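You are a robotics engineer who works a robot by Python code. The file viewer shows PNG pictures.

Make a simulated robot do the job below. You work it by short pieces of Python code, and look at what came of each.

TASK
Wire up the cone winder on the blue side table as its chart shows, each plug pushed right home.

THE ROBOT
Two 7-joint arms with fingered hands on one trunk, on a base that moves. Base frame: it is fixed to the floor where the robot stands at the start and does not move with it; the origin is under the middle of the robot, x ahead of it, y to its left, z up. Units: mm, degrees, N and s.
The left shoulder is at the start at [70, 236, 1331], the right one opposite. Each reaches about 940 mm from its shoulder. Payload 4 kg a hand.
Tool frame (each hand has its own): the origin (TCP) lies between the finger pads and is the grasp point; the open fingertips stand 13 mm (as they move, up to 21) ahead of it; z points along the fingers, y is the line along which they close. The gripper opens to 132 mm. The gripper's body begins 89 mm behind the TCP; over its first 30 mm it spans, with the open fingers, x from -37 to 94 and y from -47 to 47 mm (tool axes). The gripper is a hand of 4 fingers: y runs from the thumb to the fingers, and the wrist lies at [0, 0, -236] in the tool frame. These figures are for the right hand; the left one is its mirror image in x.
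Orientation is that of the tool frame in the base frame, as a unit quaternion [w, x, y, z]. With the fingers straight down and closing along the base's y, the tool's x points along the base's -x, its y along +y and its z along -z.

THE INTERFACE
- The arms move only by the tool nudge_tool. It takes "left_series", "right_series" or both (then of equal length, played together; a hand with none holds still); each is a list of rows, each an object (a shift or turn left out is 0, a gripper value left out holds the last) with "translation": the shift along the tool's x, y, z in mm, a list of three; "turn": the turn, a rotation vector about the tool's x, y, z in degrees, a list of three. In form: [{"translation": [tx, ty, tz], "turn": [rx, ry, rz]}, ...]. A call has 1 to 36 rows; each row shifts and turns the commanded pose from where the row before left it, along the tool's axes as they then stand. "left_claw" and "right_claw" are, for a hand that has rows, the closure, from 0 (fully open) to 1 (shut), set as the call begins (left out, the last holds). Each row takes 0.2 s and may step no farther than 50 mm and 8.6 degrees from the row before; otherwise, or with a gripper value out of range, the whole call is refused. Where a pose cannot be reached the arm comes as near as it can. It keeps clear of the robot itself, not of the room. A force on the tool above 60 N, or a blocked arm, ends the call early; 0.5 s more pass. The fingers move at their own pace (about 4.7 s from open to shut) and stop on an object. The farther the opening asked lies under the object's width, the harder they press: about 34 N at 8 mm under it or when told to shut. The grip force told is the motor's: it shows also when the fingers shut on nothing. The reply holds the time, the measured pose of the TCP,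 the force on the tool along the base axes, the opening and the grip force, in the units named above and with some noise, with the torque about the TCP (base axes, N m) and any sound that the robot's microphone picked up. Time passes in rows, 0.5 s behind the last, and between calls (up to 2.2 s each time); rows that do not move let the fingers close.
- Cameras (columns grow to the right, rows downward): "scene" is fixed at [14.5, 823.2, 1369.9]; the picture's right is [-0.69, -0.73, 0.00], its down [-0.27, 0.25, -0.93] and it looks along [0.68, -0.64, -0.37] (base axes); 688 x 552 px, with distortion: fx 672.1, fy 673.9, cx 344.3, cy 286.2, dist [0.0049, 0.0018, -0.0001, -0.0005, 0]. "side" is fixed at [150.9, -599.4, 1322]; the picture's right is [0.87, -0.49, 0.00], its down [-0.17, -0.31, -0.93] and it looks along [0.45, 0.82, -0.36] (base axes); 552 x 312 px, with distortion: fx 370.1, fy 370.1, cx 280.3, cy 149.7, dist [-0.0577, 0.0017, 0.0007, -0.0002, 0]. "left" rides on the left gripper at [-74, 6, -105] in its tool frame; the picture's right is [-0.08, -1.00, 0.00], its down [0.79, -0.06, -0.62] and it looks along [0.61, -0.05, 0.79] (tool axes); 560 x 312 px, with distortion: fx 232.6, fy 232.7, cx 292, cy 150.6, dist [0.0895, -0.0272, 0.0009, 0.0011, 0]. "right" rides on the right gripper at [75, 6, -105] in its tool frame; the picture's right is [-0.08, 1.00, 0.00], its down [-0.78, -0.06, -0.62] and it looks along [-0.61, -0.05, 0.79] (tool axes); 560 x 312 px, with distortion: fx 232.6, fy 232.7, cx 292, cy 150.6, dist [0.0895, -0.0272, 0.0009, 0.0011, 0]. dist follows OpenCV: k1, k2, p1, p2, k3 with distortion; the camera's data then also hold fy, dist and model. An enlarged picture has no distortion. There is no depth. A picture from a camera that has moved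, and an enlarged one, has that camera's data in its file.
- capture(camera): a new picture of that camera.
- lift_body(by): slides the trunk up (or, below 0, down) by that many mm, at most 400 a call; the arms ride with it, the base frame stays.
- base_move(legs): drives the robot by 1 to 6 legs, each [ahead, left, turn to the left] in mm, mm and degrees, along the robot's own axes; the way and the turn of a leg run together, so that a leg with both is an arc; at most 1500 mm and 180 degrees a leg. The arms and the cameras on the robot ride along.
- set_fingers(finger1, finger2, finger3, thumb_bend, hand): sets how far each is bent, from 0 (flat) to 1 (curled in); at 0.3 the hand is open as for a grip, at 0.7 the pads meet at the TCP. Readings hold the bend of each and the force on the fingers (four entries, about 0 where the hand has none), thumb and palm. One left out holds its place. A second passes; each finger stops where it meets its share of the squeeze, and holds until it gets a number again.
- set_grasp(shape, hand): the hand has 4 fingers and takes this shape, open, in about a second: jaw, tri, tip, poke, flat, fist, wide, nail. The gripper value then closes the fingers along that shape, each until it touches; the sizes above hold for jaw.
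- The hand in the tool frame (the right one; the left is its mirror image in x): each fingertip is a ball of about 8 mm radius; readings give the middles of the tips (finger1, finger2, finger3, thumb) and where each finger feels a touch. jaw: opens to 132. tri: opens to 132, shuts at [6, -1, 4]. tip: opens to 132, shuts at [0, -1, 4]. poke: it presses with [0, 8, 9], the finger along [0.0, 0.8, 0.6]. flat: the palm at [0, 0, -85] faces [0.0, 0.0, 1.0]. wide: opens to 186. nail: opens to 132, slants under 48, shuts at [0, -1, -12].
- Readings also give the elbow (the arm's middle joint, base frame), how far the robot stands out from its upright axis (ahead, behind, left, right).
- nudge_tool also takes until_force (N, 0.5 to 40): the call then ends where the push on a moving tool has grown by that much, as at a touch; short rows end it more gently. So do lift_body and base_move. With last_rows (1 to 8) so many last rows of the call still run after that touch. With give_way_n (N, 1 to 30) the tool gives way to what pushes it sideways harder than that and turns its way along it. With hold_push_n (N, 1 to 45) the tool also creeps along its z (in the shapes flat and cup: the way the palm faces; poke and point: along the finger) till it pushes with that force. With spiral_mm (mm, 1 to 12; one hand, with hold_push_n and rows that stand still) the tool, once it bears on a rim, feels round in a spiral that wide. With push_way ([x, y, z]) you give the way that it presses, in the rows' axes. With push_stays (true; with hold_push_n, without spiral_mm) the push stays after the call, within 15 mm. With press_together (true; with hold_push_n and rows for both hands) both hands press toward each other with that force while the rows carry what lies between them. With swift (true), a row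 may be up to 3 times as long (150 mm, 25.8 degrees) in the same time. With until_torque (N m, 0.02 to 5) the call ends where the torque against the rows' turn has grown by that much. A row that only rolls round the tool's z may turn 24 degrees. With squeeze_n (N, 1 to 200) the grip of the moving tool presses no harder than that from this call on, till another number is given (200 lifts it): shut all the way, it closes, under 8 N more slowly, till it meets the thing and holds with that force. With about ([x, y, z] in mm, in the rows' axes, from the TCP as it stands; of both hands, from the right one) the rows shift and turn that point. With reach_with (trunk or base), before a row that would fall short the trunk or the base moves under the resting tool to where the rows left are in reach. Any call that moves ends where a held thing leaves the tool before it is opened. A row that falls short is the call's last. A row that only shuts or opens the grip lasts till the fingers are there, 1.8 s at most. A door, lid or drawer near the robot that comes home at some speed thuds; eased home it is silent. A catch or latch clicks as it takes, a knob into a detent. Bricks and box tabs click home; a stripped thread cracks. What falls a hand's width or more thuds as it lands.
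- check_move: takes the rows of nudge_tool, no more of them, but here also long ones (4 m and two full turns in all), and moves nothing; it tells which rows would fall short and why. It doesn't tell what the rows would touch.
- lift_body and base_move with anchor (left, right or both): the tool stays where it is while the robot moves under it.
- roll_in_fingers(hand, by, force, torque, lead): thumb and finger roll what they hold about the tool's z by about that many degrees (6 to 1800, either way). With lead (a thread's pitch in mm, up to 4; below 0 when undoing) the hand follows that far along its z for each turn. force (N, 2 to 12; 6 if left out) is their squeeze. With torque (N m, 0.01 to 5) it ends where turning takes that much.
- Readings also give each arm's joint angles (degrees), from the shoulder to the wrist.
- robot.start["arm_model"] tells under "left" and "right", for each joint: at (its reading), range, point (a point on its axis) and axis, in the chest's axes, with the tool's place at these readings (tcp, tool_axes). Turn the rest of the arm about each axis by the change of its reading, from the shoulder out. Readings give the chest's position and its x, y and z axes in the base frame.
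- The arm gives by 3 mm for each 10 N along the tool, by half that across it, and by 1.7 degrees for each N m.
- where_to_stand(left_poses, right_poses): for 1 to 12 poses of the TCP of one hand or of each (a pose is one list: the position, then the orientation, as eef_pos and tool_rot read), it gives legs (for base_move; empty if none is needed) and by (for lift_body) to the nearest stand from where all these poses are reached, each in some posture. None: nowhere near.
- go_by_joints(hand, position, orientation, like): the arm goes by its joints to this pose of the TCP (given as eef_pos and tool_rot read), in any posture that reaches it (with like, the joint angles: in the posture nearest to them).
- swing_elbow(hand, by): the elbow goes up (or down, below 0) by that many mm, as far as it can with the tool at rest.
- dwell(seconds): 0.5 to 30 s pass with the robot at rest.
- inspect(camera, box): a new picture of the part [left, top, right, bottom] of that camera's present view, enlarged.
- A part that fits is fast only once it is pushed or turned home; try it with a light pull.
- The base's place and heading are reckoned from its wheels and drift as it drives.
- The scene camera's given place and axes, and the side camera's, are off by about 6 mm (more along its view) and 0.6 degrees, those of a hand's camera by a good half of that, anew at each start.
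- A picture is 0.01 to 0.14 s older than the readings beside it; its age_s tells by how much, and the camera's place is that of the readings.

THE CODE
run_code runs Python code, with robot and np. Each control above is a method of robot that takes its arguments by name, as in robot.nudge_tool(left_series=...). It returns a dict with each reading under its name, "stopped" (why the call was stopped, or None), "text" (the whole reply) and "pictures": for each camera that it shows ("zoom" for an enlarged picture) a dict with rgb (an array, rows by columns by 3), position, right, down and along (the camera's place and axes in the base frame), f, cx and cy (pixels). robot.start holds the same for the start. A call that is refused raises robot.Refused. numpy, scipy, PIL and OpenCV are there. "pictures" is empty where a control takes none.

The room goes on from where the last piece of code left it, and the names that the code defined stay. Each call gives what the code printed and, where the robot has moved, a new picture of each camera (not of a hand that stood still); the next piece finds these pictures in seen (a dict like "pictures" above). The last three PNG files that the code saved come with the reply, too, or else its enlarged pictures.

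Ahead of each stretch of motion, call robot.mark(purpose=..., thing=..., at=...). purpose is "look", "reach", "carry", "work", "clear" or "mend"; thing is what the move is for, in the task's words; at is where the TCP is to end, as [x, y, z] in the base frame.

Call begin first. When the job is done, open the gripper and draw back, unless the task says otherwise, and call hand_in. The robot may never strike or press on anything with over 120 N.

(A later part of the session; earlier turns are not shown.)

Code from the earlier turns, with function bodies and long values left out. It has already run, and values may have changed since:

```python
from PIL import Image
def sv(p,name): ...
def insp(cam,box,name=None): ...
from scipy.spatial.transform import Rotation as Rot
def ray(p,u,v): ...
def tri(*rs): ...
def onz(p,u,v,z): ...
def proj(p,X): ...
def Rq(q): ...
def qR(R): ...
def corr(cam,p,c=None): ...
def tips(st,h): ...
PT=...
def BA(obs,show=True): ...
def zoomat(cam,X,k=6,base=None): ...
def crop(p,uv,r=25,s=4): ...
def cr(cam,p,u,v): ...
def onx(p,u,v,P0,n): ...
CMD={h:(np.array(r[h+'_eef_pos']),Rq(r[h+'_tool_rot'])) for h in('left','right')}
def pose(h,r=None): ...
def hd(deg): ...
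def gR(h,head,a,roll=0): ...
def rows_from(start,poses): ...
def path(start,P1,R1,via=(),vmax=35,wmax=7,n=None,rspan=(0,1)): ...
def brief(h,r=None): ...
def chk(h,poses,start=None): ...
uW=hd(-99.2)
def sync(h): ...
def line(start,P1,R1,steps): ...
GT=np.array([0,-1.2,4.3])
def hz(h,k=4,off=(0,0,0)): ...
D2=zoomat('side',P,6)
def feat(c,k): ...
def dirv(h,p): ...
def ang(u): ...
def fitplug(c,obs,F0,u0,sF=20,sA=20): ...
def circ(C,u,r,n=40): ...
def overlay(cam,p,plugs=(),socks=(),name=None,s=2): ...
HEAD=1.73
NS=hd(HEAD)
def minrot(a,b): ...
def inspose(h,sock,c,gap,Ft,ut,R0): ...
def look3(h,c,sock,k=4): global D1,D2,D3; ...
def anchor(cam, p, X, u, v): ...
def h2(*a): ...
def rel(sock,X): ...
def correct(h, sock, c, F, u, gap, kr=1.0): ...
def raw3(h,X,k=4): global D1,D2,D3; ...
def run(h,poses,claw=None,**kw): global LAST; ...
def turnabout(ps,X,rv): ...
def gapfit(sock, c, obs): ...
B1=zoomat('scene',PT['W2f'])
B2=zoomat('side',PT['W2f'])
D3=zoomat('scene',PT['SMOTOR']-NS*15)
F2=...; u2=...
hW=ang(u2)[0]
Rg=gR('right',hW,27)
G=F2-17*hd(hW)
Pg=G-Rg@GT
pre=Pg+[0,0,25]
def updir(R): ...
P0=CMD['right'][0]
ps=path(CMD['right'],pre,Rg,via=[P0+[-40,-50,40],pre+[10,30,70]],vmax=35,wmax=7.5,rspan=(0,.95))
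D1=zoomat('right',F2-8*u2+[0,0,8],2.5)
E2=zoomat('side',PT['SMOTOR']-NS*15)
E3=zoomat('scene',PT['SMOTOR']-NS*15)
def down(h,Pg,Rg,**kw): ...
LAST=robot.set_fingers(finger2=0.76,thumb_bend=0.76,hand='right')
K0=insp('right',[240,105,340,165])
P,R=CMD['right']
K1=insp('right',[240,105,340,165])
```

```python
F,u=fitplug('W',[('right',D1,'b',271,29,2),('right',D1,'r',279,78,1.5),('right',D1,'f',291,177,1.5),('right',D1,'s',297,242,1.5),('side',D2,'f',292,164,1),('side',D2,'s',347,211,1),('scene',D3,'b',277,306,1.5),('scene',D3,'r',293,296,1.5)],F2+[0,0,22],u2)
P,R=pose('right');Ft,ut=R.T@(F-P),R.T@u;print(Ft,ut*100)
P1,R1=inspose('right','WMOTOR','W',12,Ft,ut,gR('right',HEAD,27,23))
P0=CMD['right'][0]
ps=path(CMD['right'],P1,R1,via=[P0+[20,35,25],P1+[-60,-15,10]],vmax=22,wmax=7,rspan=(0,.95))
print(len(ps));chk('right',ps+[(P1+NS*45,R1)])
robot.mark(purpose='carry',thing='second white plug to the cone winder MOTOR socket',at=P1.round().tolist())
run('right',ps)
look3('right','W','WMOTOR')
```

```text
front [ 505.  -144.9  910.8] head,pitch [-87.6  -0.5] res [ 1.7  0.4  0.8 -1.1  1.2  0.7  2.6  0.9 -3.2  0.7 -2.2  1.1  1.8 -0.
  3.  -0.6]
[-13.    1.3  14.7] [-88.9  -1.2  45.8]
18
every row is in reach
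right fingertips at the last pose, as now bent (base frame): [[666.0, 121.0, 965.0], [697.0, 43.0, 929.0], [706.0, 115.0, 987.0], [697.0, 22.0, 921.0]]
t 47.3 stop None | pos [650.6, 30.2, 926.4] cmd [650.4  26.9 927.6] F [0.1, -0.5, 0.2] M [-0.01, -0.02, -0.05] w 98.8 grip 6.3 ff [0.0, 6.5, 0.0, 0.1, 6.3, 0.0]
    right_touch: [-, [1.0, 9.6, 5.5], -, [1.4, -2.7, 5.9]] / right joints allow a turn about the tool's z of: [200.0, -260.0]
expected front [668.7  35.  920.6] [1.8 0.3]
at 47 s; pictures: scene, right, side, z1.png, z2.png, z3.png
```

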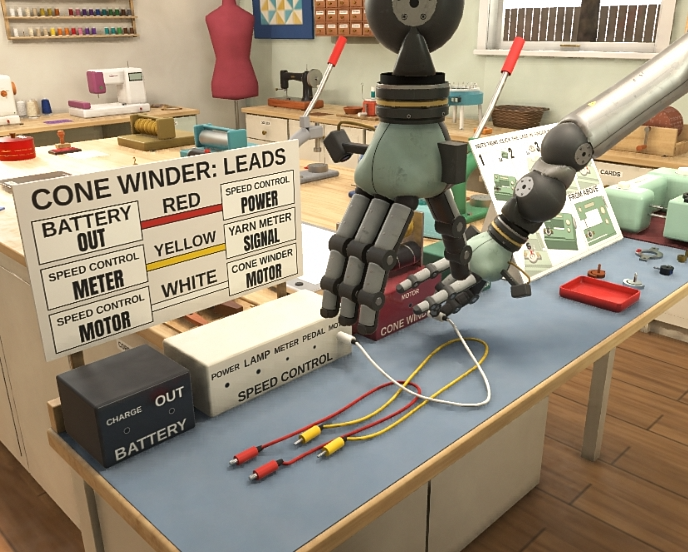

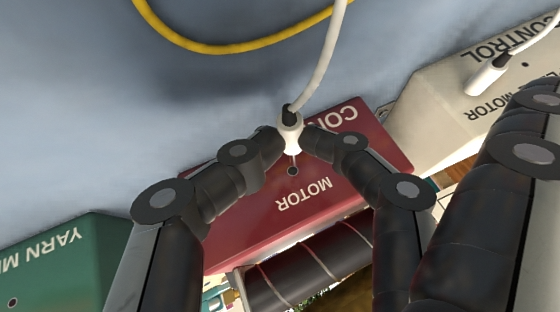

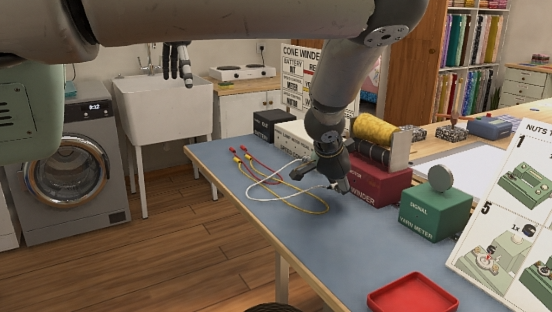

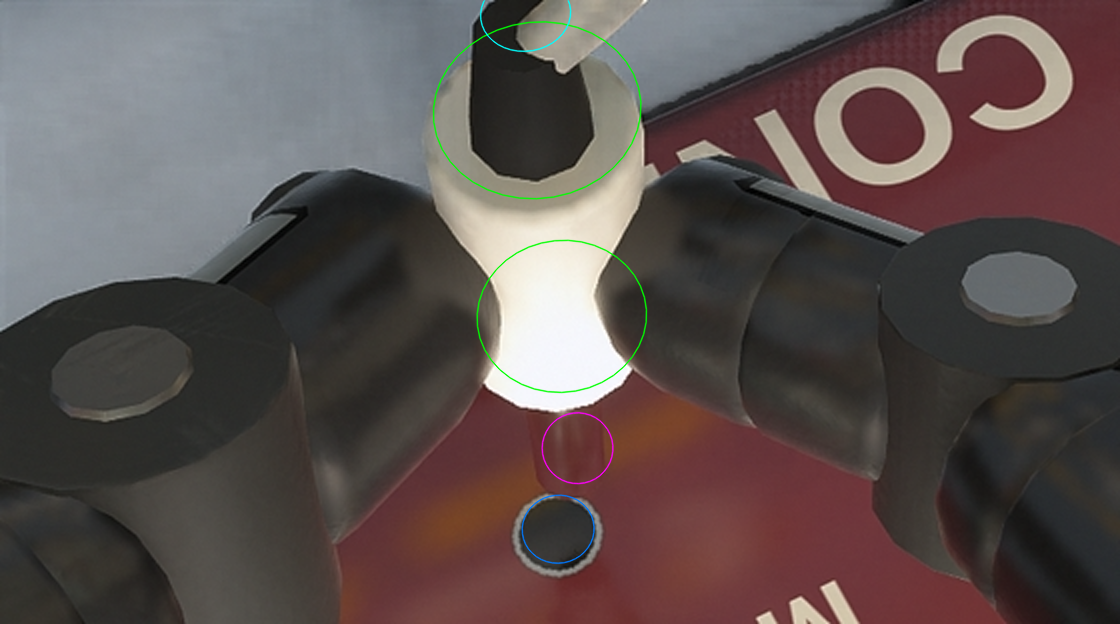

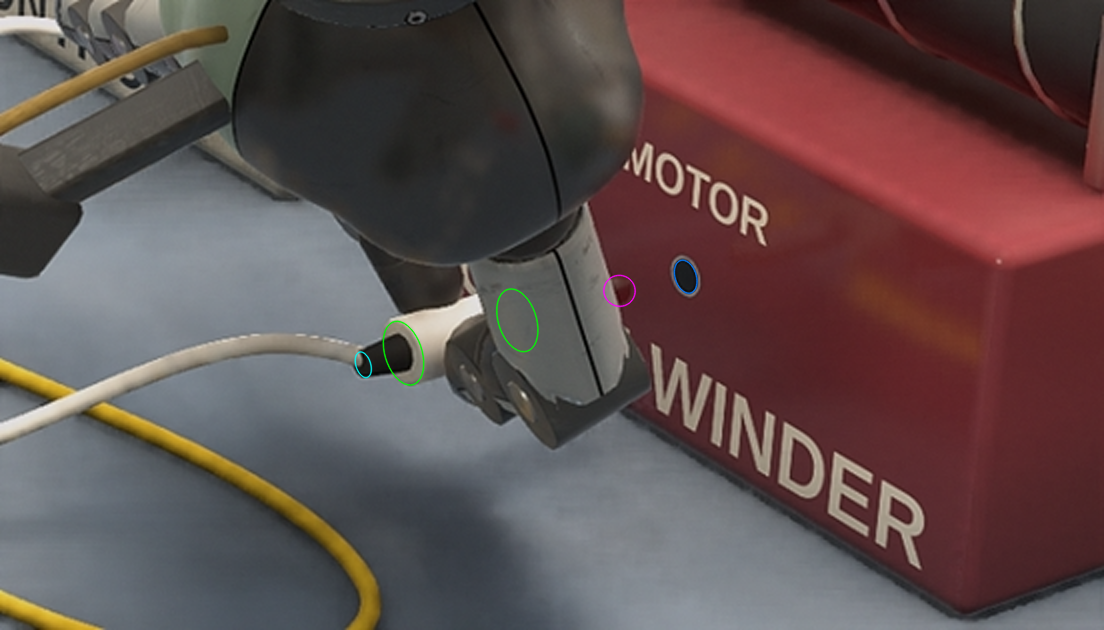

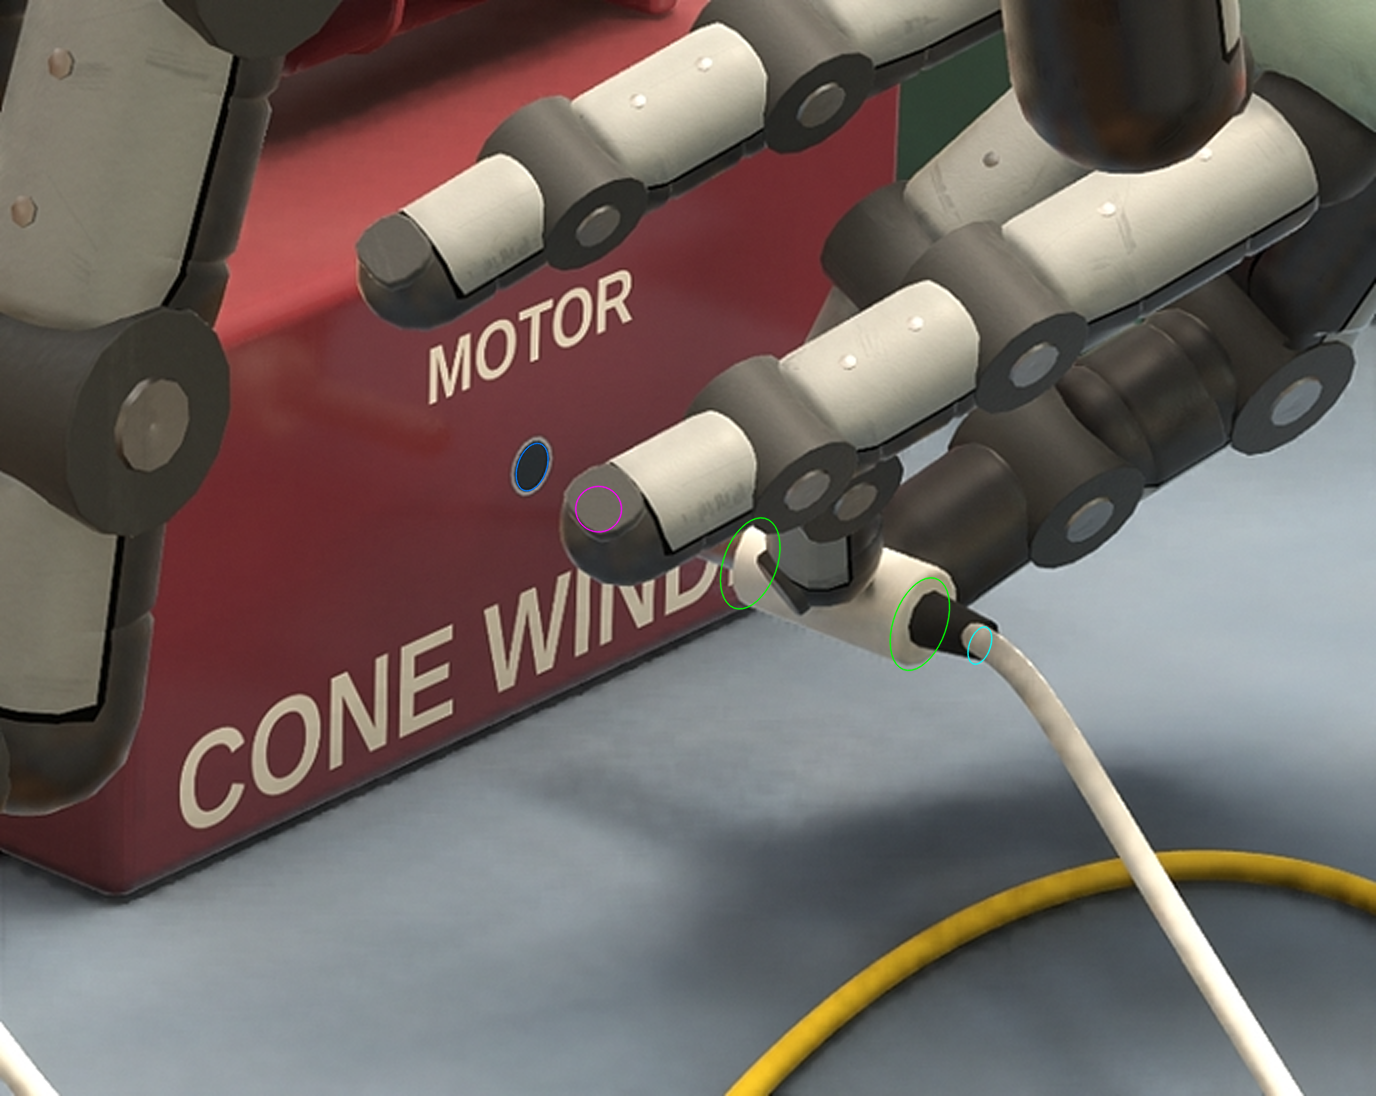

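```python
D1a=anchor('right',D1,PT['WMOTOR'],*h2(558,535))
P,R=pose('right')
F,u=fitplug('W',[('right',D1a,'s',*h2(569,461),1.5),('right',D1a,'r',*h2(532,127),2),('right',D1a,'f',*h2(557,334),1.5),
('side',D2,'s',*h2(621,290),1),('side',D2,'r',*h2(404,350),1),('side',D2,'b',*h2(362,363),1),
('scene',D3,'r',*h2(927,620),1.5),('scene',D3,'b',*h2(983,640),1.5),('scene',D3,'f',*h2(758,570),3)],P+R@Ft,R@ut)
print('tip rel',rel('WMOTOR',F+u*30));Ft,ut=R.T@(F-P),R.T@u
P1,R1=correct('right','WMOTOR','W',F,u,4.0)
robot.mark(purpose='work',thing='push the second white plug into the cone winder MOTOR socket',at=(P1+NS*34).round().tolist())
ps=line(CMD['right'],P1,R1,[1,1,1])+[(P1+NS*d,R1) for d in [1.5,3,5,7,10,13,16,18,20]]
run('right',ps,until_force=3,squeeze_n=16)
look3('right','W','WMOTOR')
```

```text
right shift [-0.2  0.2 -0.5]
front [668.3  34.2 921.2] head,pitch [1.4 0. ] res [ 0.3  0.5  0.2 -0.1 -0.5 -1.  -0.1  0.2 -0.4  0.5  0.4 -0.3 -0.7 -0.5
  0.5 -0.1 -0.3 -2. ]
tip rel [-12.1   2.3  -0.5]
t 50.5 stop stopped in row 12 (right hand): the force on the tool changed by as much as was asked; the commanded pose now lies on the row's line, as far along as the tool got | pos [676.0, 26.4, 927.9] cmd [675.7  25.1 928.1] F [-1.3, 0.8, -0.1] M [0.0, 0.02, 0.03] w 99.5 grip 6.4 ff [0.0, 6.6, 0.1, 0.0, 6.5, 0.1]
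    right_touch: [-, [1.0, 8.7, 5.7], -, [2.0, -3.6, 6.3]] / right joints allow a turn about the tool's z of: [210.0, -260.0] / stopped in row 12 (right hand): the force on the tool changed by as much as was asked; the commanded pose now lies on the row's line, as far along as the tool got
expected front [693.7  30.5 922.6] [ 1.8 -0.1]
at 50 s; pictures: scene, right, side, z1.png, z2.png, z3.png
```

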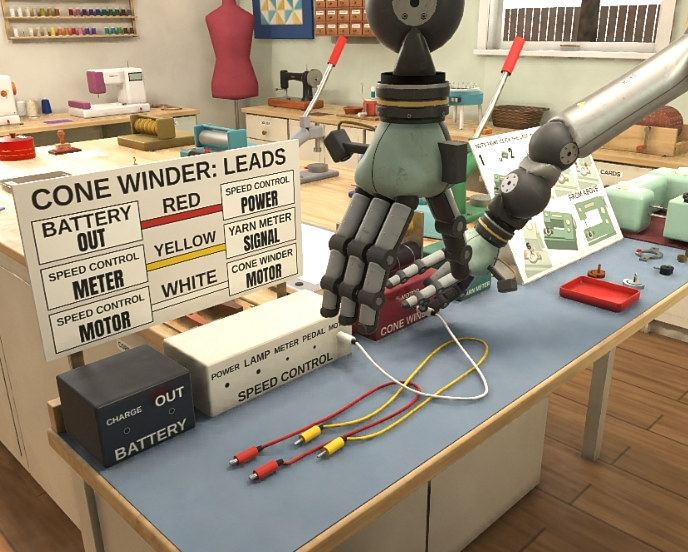

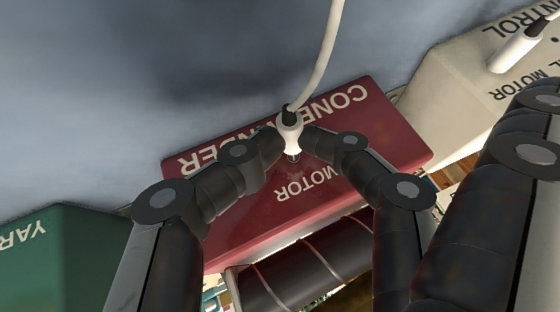

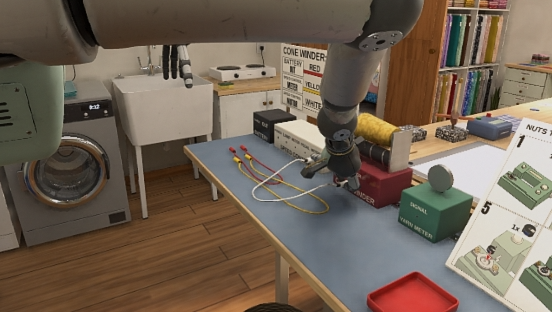

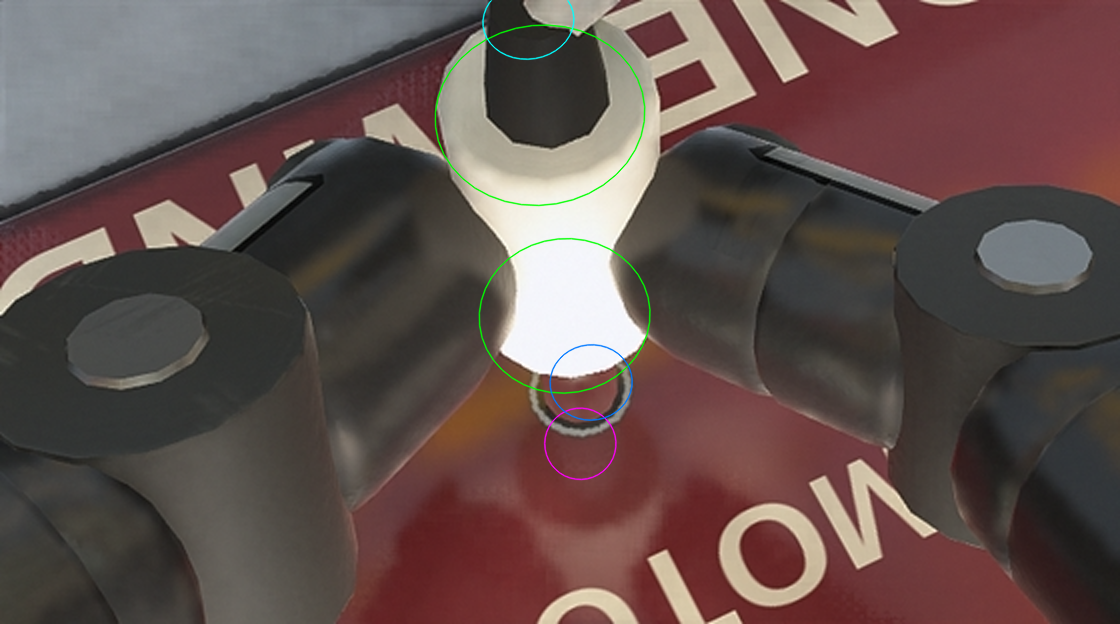

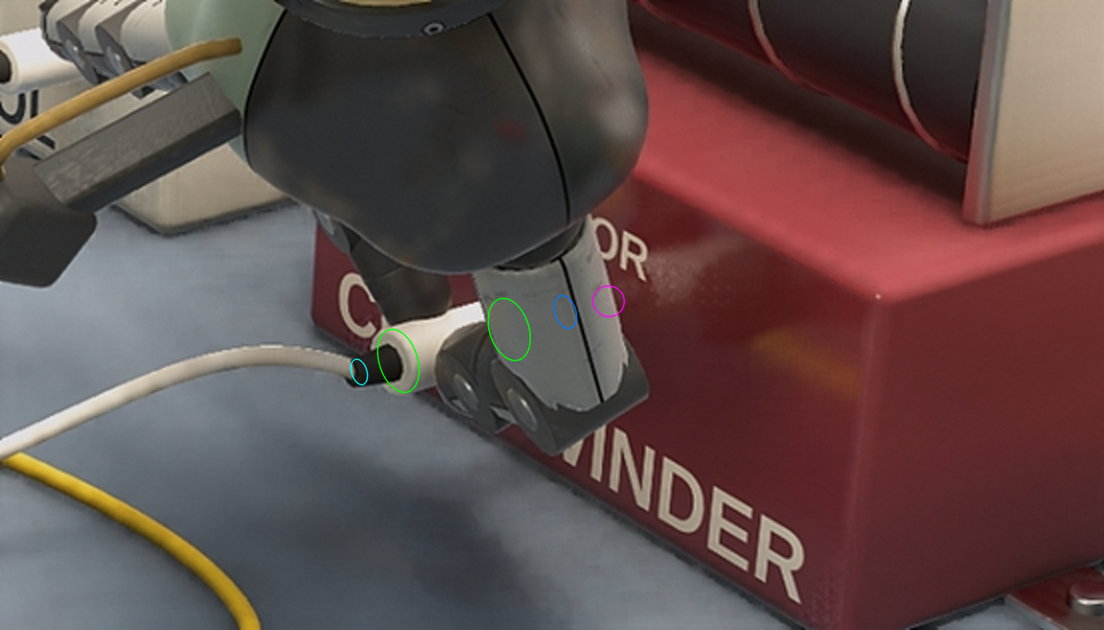

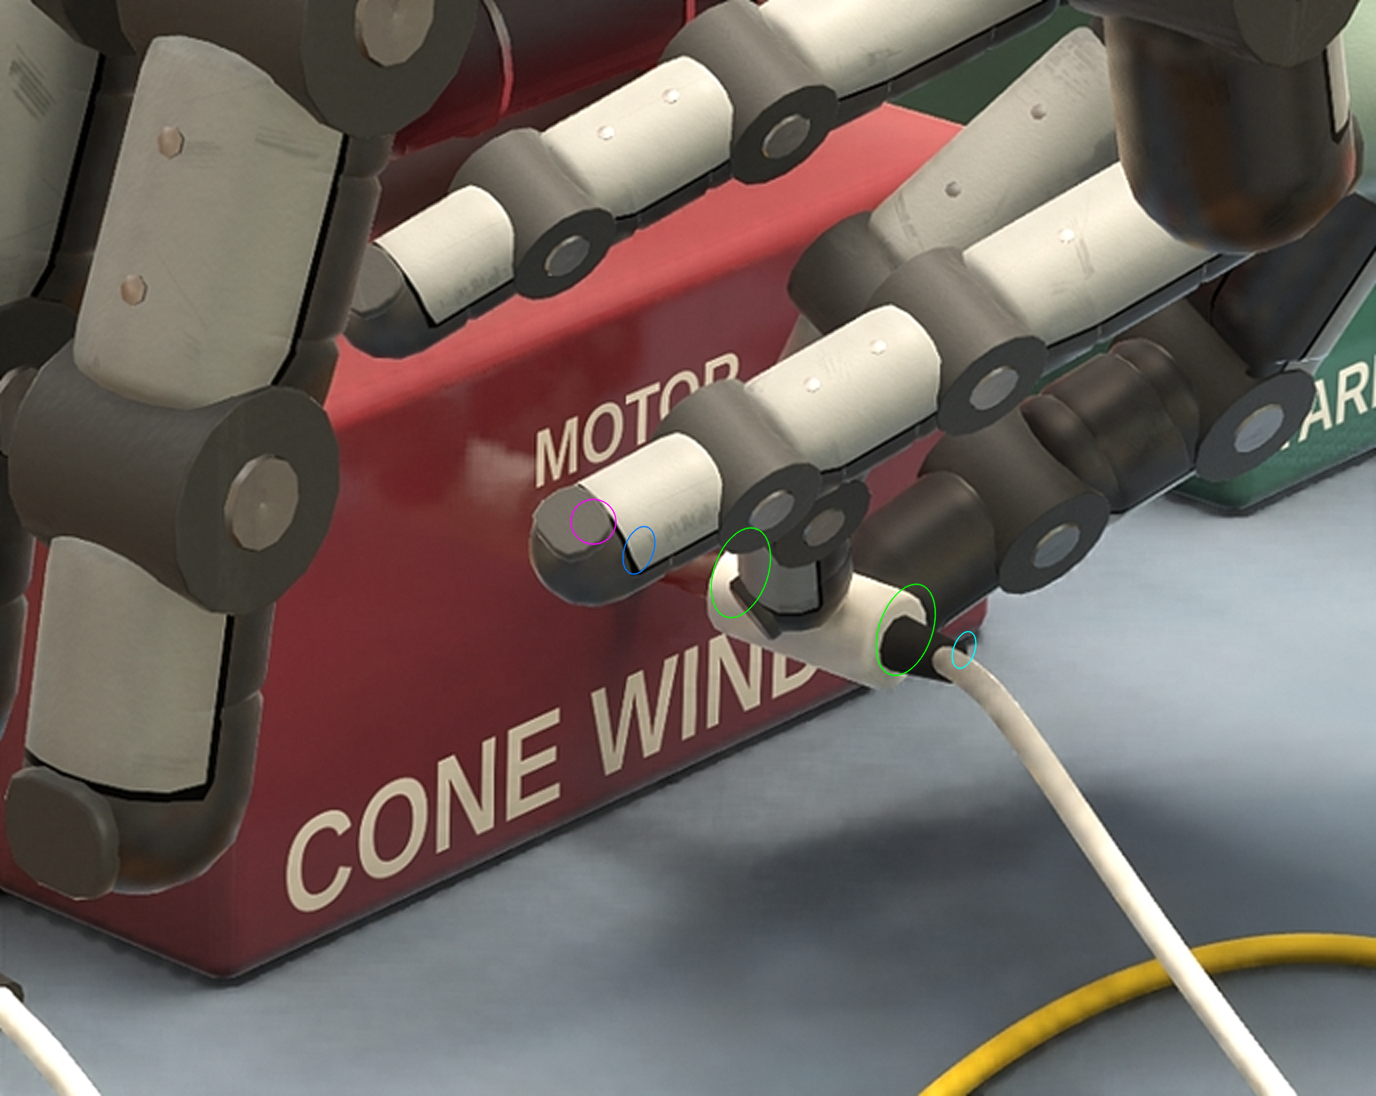

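```python
P,R=CMD['right']
run('right',[(P+NS*.5,R)],squeeze_n=45)
if LAST['right_finger forces'][1]<10:
    LAST=robot.set_fingers(finger2=0.78,thumb_bend=0.78,hand='right');brief('right')
print(LAST['right_fingertips'],LAST['right_bend'])
K0=insp('right',[240,105,340,165],'z1.png')
```

```text
t 50.7 stop None | pos [676.1, 26.4, 927.9] cmd [676.2  25.1 928.1] F [-2.0, 0.6, 0.3] M [0.01, 0.01, 0.0] w 99.3 grip 6.5 ff [0.1, 6.8, 0.0, 0.0, 6.5, 0.1]
    right_touch: [-, [1.5, 9.1, 5.8], -, [1.4, -2.7, 6.3]] / right joints allow a turn about the tool's z of: [210.0, -260.0]
t 51.6 stop None | pos [676.5, 26.4, 928.0] cmd [676.2  25.1 928.1] F [-0.6, -0.1, 0.7] M [0.02, -0.05, 0.03] w 96.9 grip 11.1 ff [0.0, 11.4, 0.0, 0.0, 10.0, 0.1]
    left_mean force: [0.04, 0.06, 0.04] / right_mean force: [-1.73, 0.16, 0.03] / right_touch: [-, [1.0, 9.8, 6.1], -, [1.6, -1.7, 4.1]]
[[23.0, 101.3, -10.8], [-0.8, 14.7, 4.0], [-23.6, 102.1, -12.0], [0.1, -7.1, 1.6]] [0.01, 0.66, 0.01, 0.69]
at 52 s; pictures: scene, side, z1.png
```

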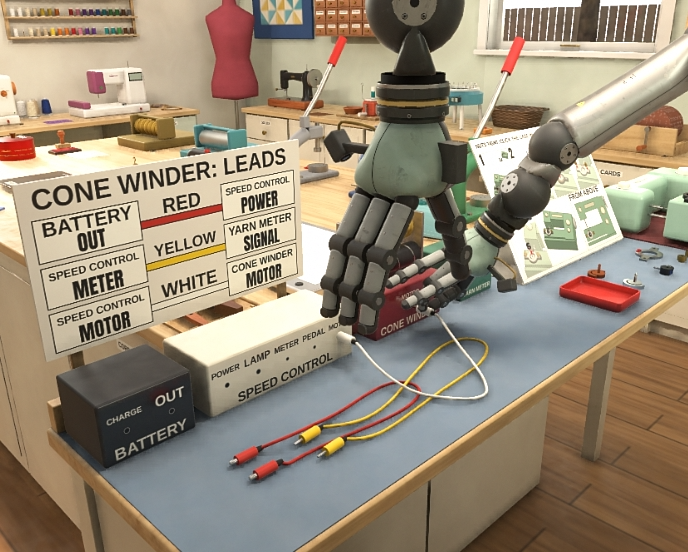

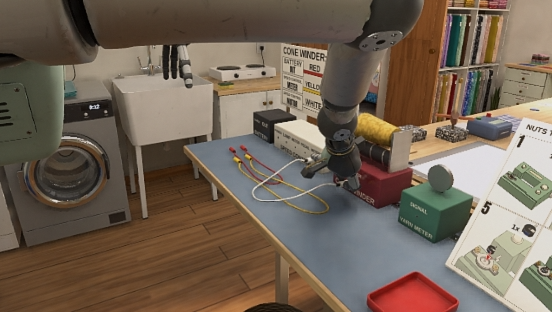

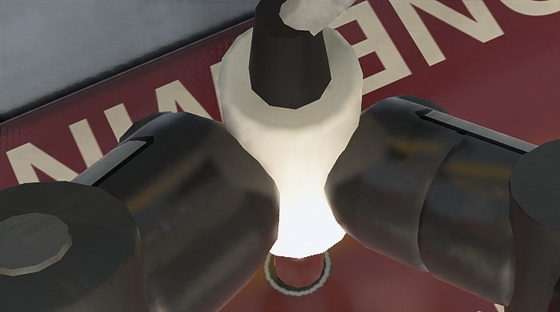

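```python
P,R=CMD['right'];P=P-updir(R)*0.5
run('right',[(P+NS*d,R) for d in [2,5,8,11,14,16,18,19,20,21,22,23,23]],until_force=13)
print(LAST['right_fingertips'])
raw3('right',PT['WMOTOR']-NS*15)
```

```text
t 54.4 stop None | pos [697.3, 25.8, 928.9] cmd [699.2  26.  927.7] F [-10.6, -3.1, 5.2] M [0.0, 0.08, 0.1] w 93.2 grip 12.8 ff [0.0, 12.6, 0.0, 0.0, 13.9, 0.0]
    right_touch: [-, [2.2, 9.6, 10.3], -, [4.2, -1.5, 7.7]] / right joints allow a turn about the tool's z of: [210.0, -260.0]
[[22.7, 102.0, -12.4], [-0.5, 13.3, 2.7], [-23.6, 102.1, -12.0], [0.0, -3.3, -1.6]]
at 54 s; pictures: scene, right, side, z1.png, z2.png, z3.png
```

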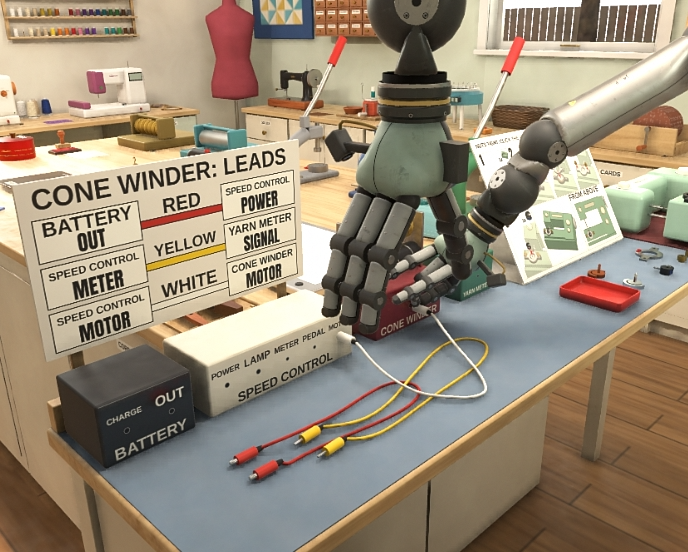

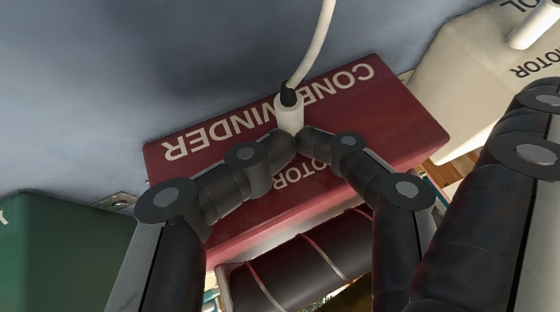

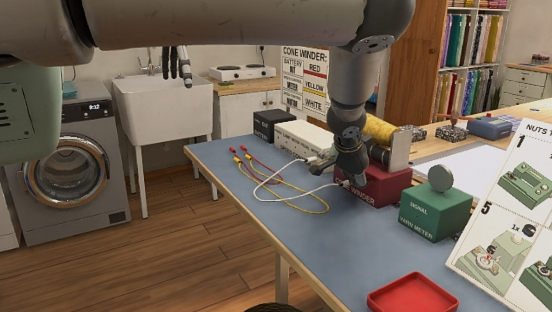

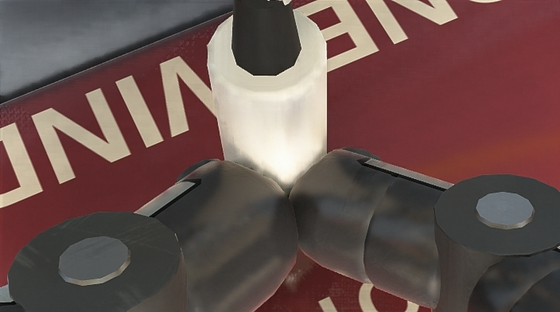

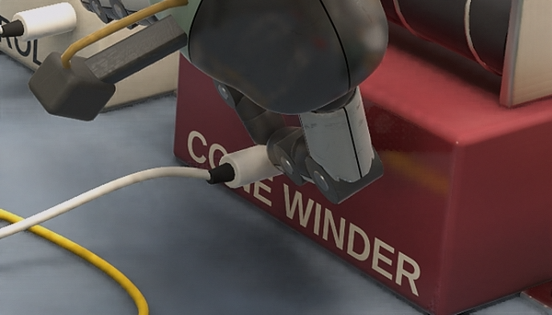

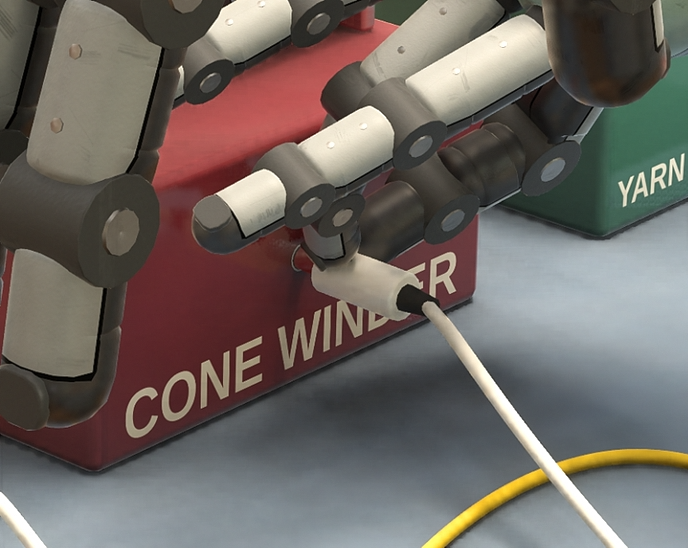

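```python
gapfit('WMOTOR','W',[('scene',D3,'r',405,296),('side',D2,'r',233,172),('side',D2,'b',213,176.5)])
P,R=CMD['right']
P1=PT['WMOTOR']-NS*(8.5+17)-R@GT-np.array([.2,2.8,-.9])
robot.mark(purpose='mend',thing='grip the half-inserted white plug across its middle',at=P1.round().tolist())
Pa=P-NS*3+updir(R)*1
run('right',[(Pa,R)]*3+line((Pa,R),P1,R,[1,1.5,1.5,1]),claw=0.86)
print(LAST['right_fingertips'],rel('WMOTOR',tips(LAST,'right')[[1,3]].mean(0)))
raw3('right',PT['WMOTOR']-NS*22)
```

```text
scene r gap 8.5 miss 0.8
side r gap 7.2 miss 1.2
side b gap 7.3 miss 0.8
t 56.3 stop None | pos [686.4, 28.4, 926.4] cmd [682.8  28.9 926.6] F [2.5, -4.3, 2.0] M [-0.01, -0.03, 0.04] w 18.0 grip 0.2 ff [0.0, 0.6, 0.0, 0.1, 4.4, 0.0]
    right_touch: [-, [1.1, 9.0, 5.9], -, [1.8, -3.1, 5.2]] / right joints allow a turn about the tool's z of: [210.0, -260.0]
[[22.7, 102.0, -11.3], [-0.5, 15.5, 4.2], [-23.6, 102.1, -12.0], [-0.1, -9.4, -0.6]] [-23.1  -0.5   4.6]
at 56 s; pictures: scene, right, side, z1.png, z2.png, z3.png
```

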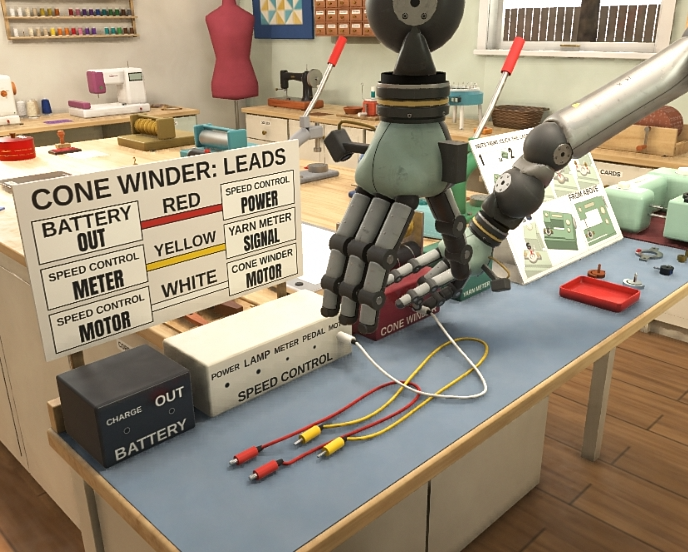

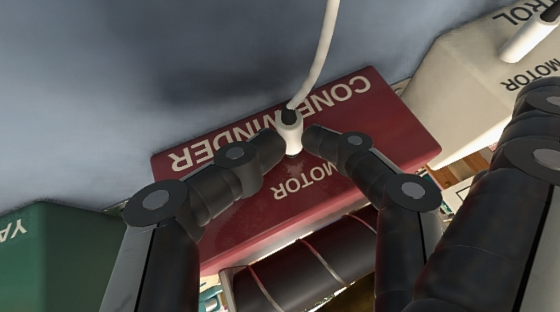

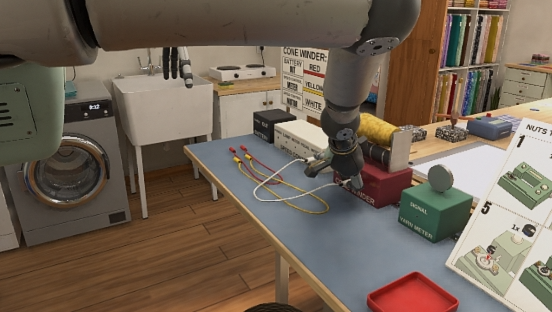

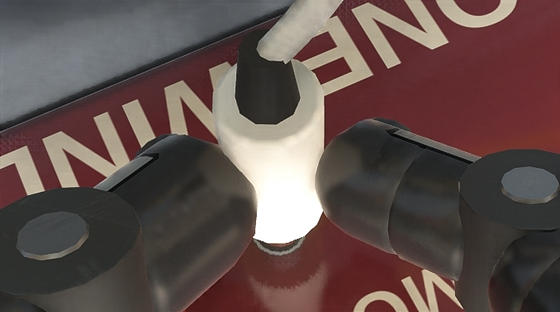

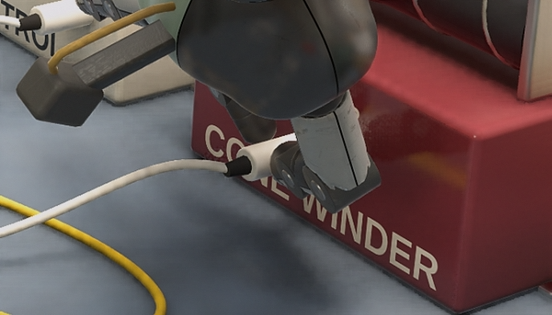

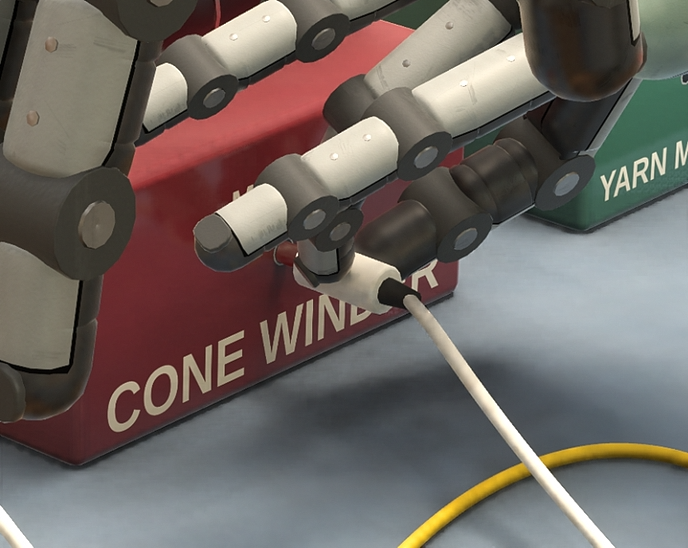

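```python
P,R=CMD['right']
run('right',[(P,R)]*2,claw=0.82)
print(LAST['right_fingertips'],LAST['right_bend'],rel('WMOTOR',tips(LAST,'right')[[1,3]].mean(0)))
raw3('right',PT['WMOTOR']-NS*22)
```

```text
t 58.2 stop None | pos [687.8, 26.5, 925.8] cmd [682.8  28.9 926.6] F [0.0, -1.3, -0.1] M [-0.02, 0.02, 0.01] w 22.9 grip 0.2 ff [0.0, 0.1, 0.0, 0.0, 0.8, 0.1]
    left_mean force: [-0.14, -0.13, 0.03] / right_mean force: [-0.07, -1.5, -0.31] / right_touch: [-, -, -, [1.4, -1.1, 3.1]] / right joints allow a turn about the tool's z of: [210.0, -260.0]
[[24.1, 100.7, -10.3], [-0.5, 18.4, 3.1], [-23.6, 102.1, -12.0], [0.1, -7.6, -1.8]] [0.02, 0.65, 0.01, 0.67] [-22.4  -0.6   5.8]
at 58 s; pictures: scene, right, side, z1.png, z2.png, z3.png
```

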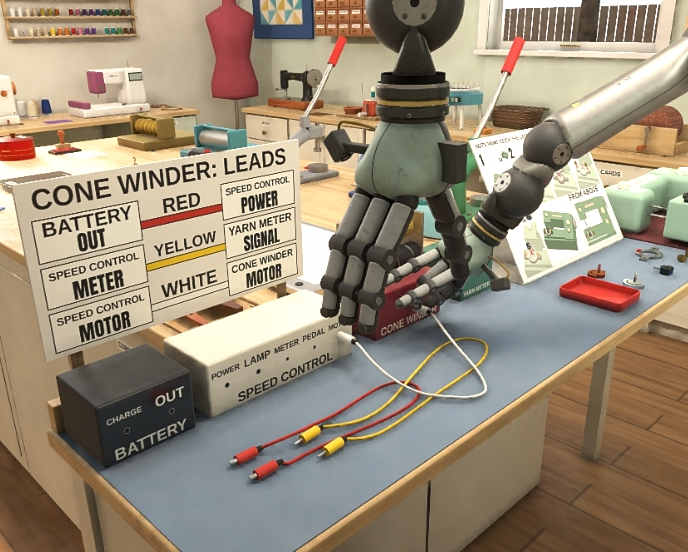

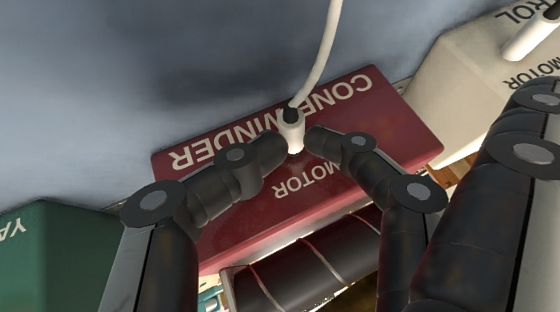

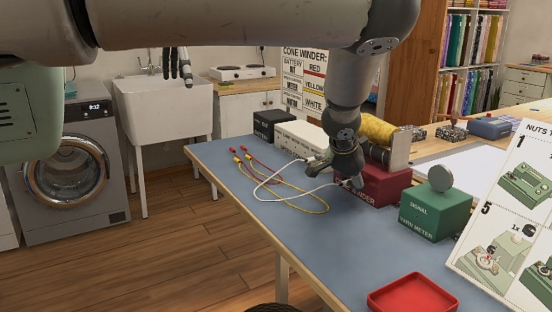

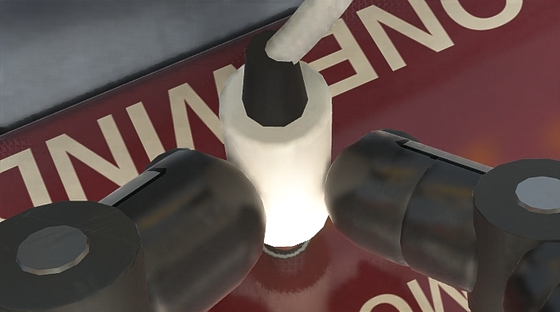

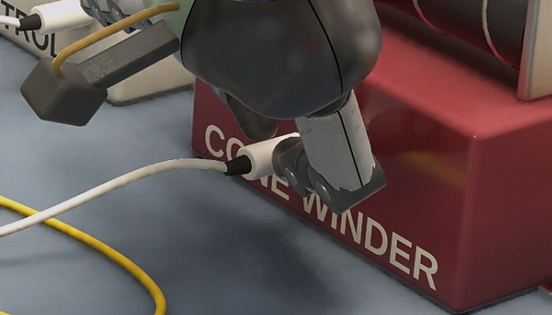

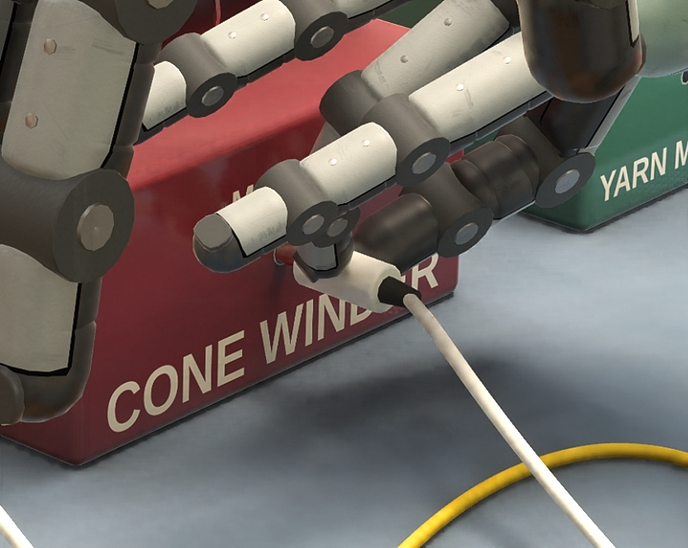

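```python
LAST=robot.set_fingers(finger2=0.63,thumb_bend=0.62,hand='right');brief('right')
print(LAST['right_fingertips'],LAST['right_bend'],rel('WMOTOR',tips(LAST,'right')[[1,3]].mean(0)))
raw3('right',PT['WMOTOR']-NS*22)
```

```text
t 59.3 stop None | pos [687.3, 26.5, 926.0] cmd [682.8  28.9 926.6] F [0.0, 0.1, -0.6] M [0.0, -0.01, -0.02] w 111.6 grip 0.1 ff [0.0, 0.0, 0.0, 0.1, 0.0, 0.1]
    left_mean force: [-0.06, -0.17, -0.21] / right_mean force: [-0.14, -0.31, -0.08]
[[24.1, 100.7, -10.3], [0.3, 19.8, 5.5], [-23.6, 102.1, -12.0], [0.7, -22.9, 3.2]] [0.02, 0.63, 0.01, 0.62] [-21.7  -5.6  -0.1]
at 59 s; pictures: scene, right, side, z1.png, z2.png, z3.png
```

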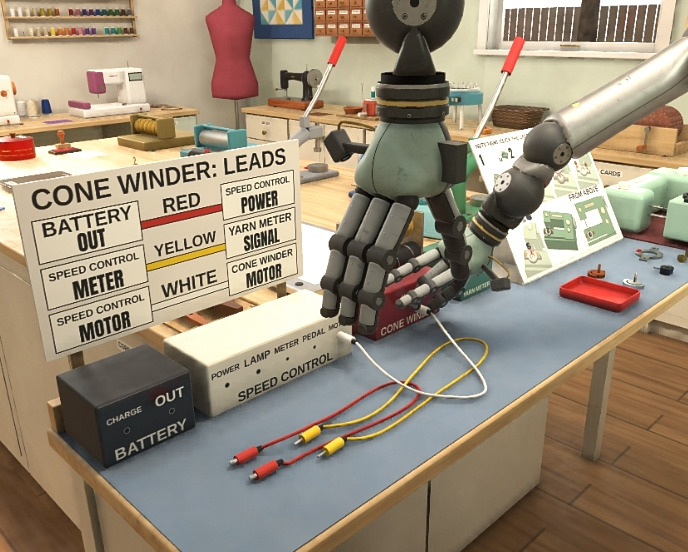

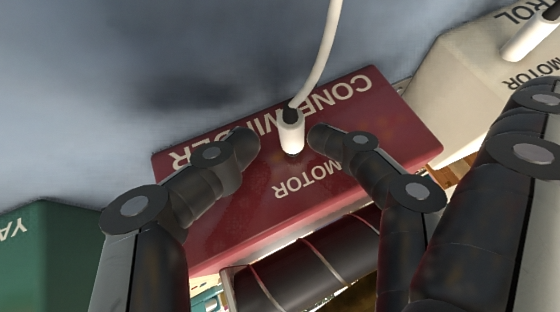

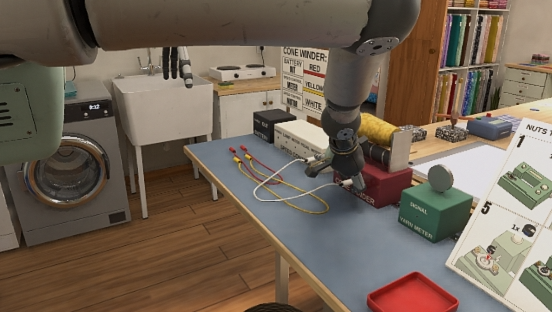

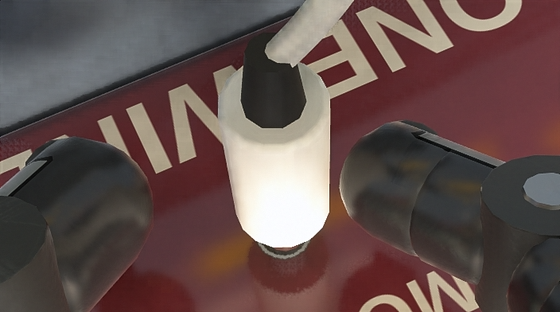

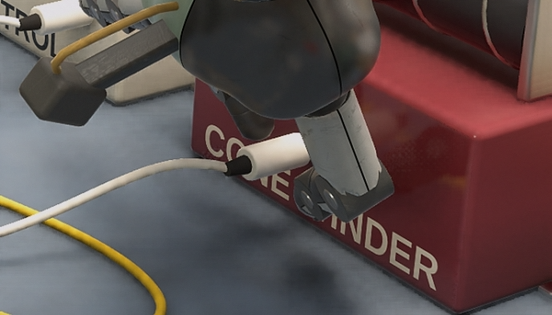

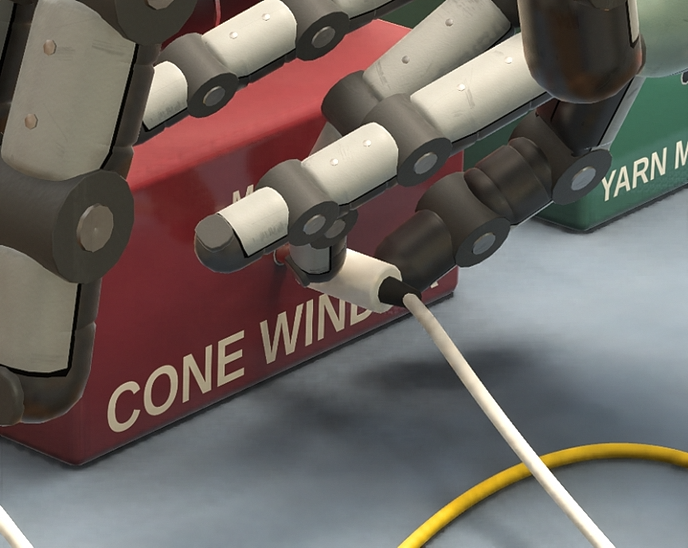

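```python
D1a=anchor('right',D1,PT['WMOTOR'],283,232)
T=tips(LAST,'right')
print(rel('WMOTOR',T[1]),rel('WMOTOR',T[3]))
for cam,z in (('right',D1),('side',D2),('scene',D3)): print(cam,proj(corr(cam,z),T[[1,3]]))
X1,e=tri(cr('right',D1a,402,185),cr('side',D2,257,121),cr('scene',D3,318,262));print(rel('WMOTOR',X1),e)
X2,e=tri(cr('right',D1a,85,206),cr('scene',D3,405,263));print(rel('WMOTOR',X2),e)
X3,e=tri(cr('right',D1a,274,96),cr('side',D2,247,164),cr('scene',D3,388,286));print('rear',rel('WMOTOR',X3),e)
```

```text
right shift [-0.5  1.3 -0.6]
[-21.4  14.4   7.4] [-22.1 -25.6  -7.5]
right [[401.8 157.4]
 [ 85.6 186.9]]
side [[256.5 125.5]
 [317.5 196.7]]
scene [[310.  262. ]
 [401.3 270.7]]
[-22.7  13.6   9.5] [1.2, 0.7, 1.9]
[-23.5 -25.4  -4.7] [0.1, 0.1]
rear [-37.7   0.5   0.1] [0.6, 0.5, 0.5]
at 59 s; pictures: none, as the robot has not moved
```

```python
P,R=CMD['right'];P1=P+np.array([-2.7,6.2,-3.0])
run('right',line((P,R),P1,R,[1,1]))
K0=insp('right',[235,105,345,170])
run('right',[(P1,R)]*3,claw=1.0,squeeze_n=25)
print(LAST['right_fingertips'],tips(LAST,'right'))
K1=insp('right',[235,105,345,170])
Image.fromarray(np.vstack([K0['rgb'],K1['rgb']]).astype(np.uint8)).save('z1.png')
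```

```text
t 60.2 stop None | pos [680.9, 36.4, 922.7] cmd [680.1  35.1 923.6] F [0.0, -0.2, -0.2] M [-0.01, -0.03, 0.01] w 111.7 grip 0.0 ff [0.1, 0.0, 0.0, 0.0, 0.0, 0.0]
    right joints allow a turn about the tool's z of: [210.0, -260.0]
t 63.2 stop None | pos [682.3, 36.1, 922.0] cmd [680.1  35.1 923.6] F [2.1, 1.1, -1.0] M [0.04, 0.03, 0.06] w 8.8 grip 24.5 ff [0.0, 23.0, 0.0, 0.0, 23.1, 0.0]
    left_mean force: [0.02, 0.16, -0.1] / right_mean force: [0.61, 0.38, -0.05] / right_touch: [-, [-1.9, 1.6, 3.0], -, [-0.6, -10.8, 0.9]] / right joints allow a turn about the tool's z of: [210.0, -260.0]
[[23.1, 77.8, 4.5], [0.2, 6.9, 4.9], [-23.3, 85.0, 0.2], [-0.5, -17.5, 2.4]] [[660.2 112.5 938.6]
 [684.   44.3 920.6]
 [699.3 111.2 964.9]
 [684.6  20.8 913.5]]
at 63 s; pictures: scene, right, side, z1.png
```

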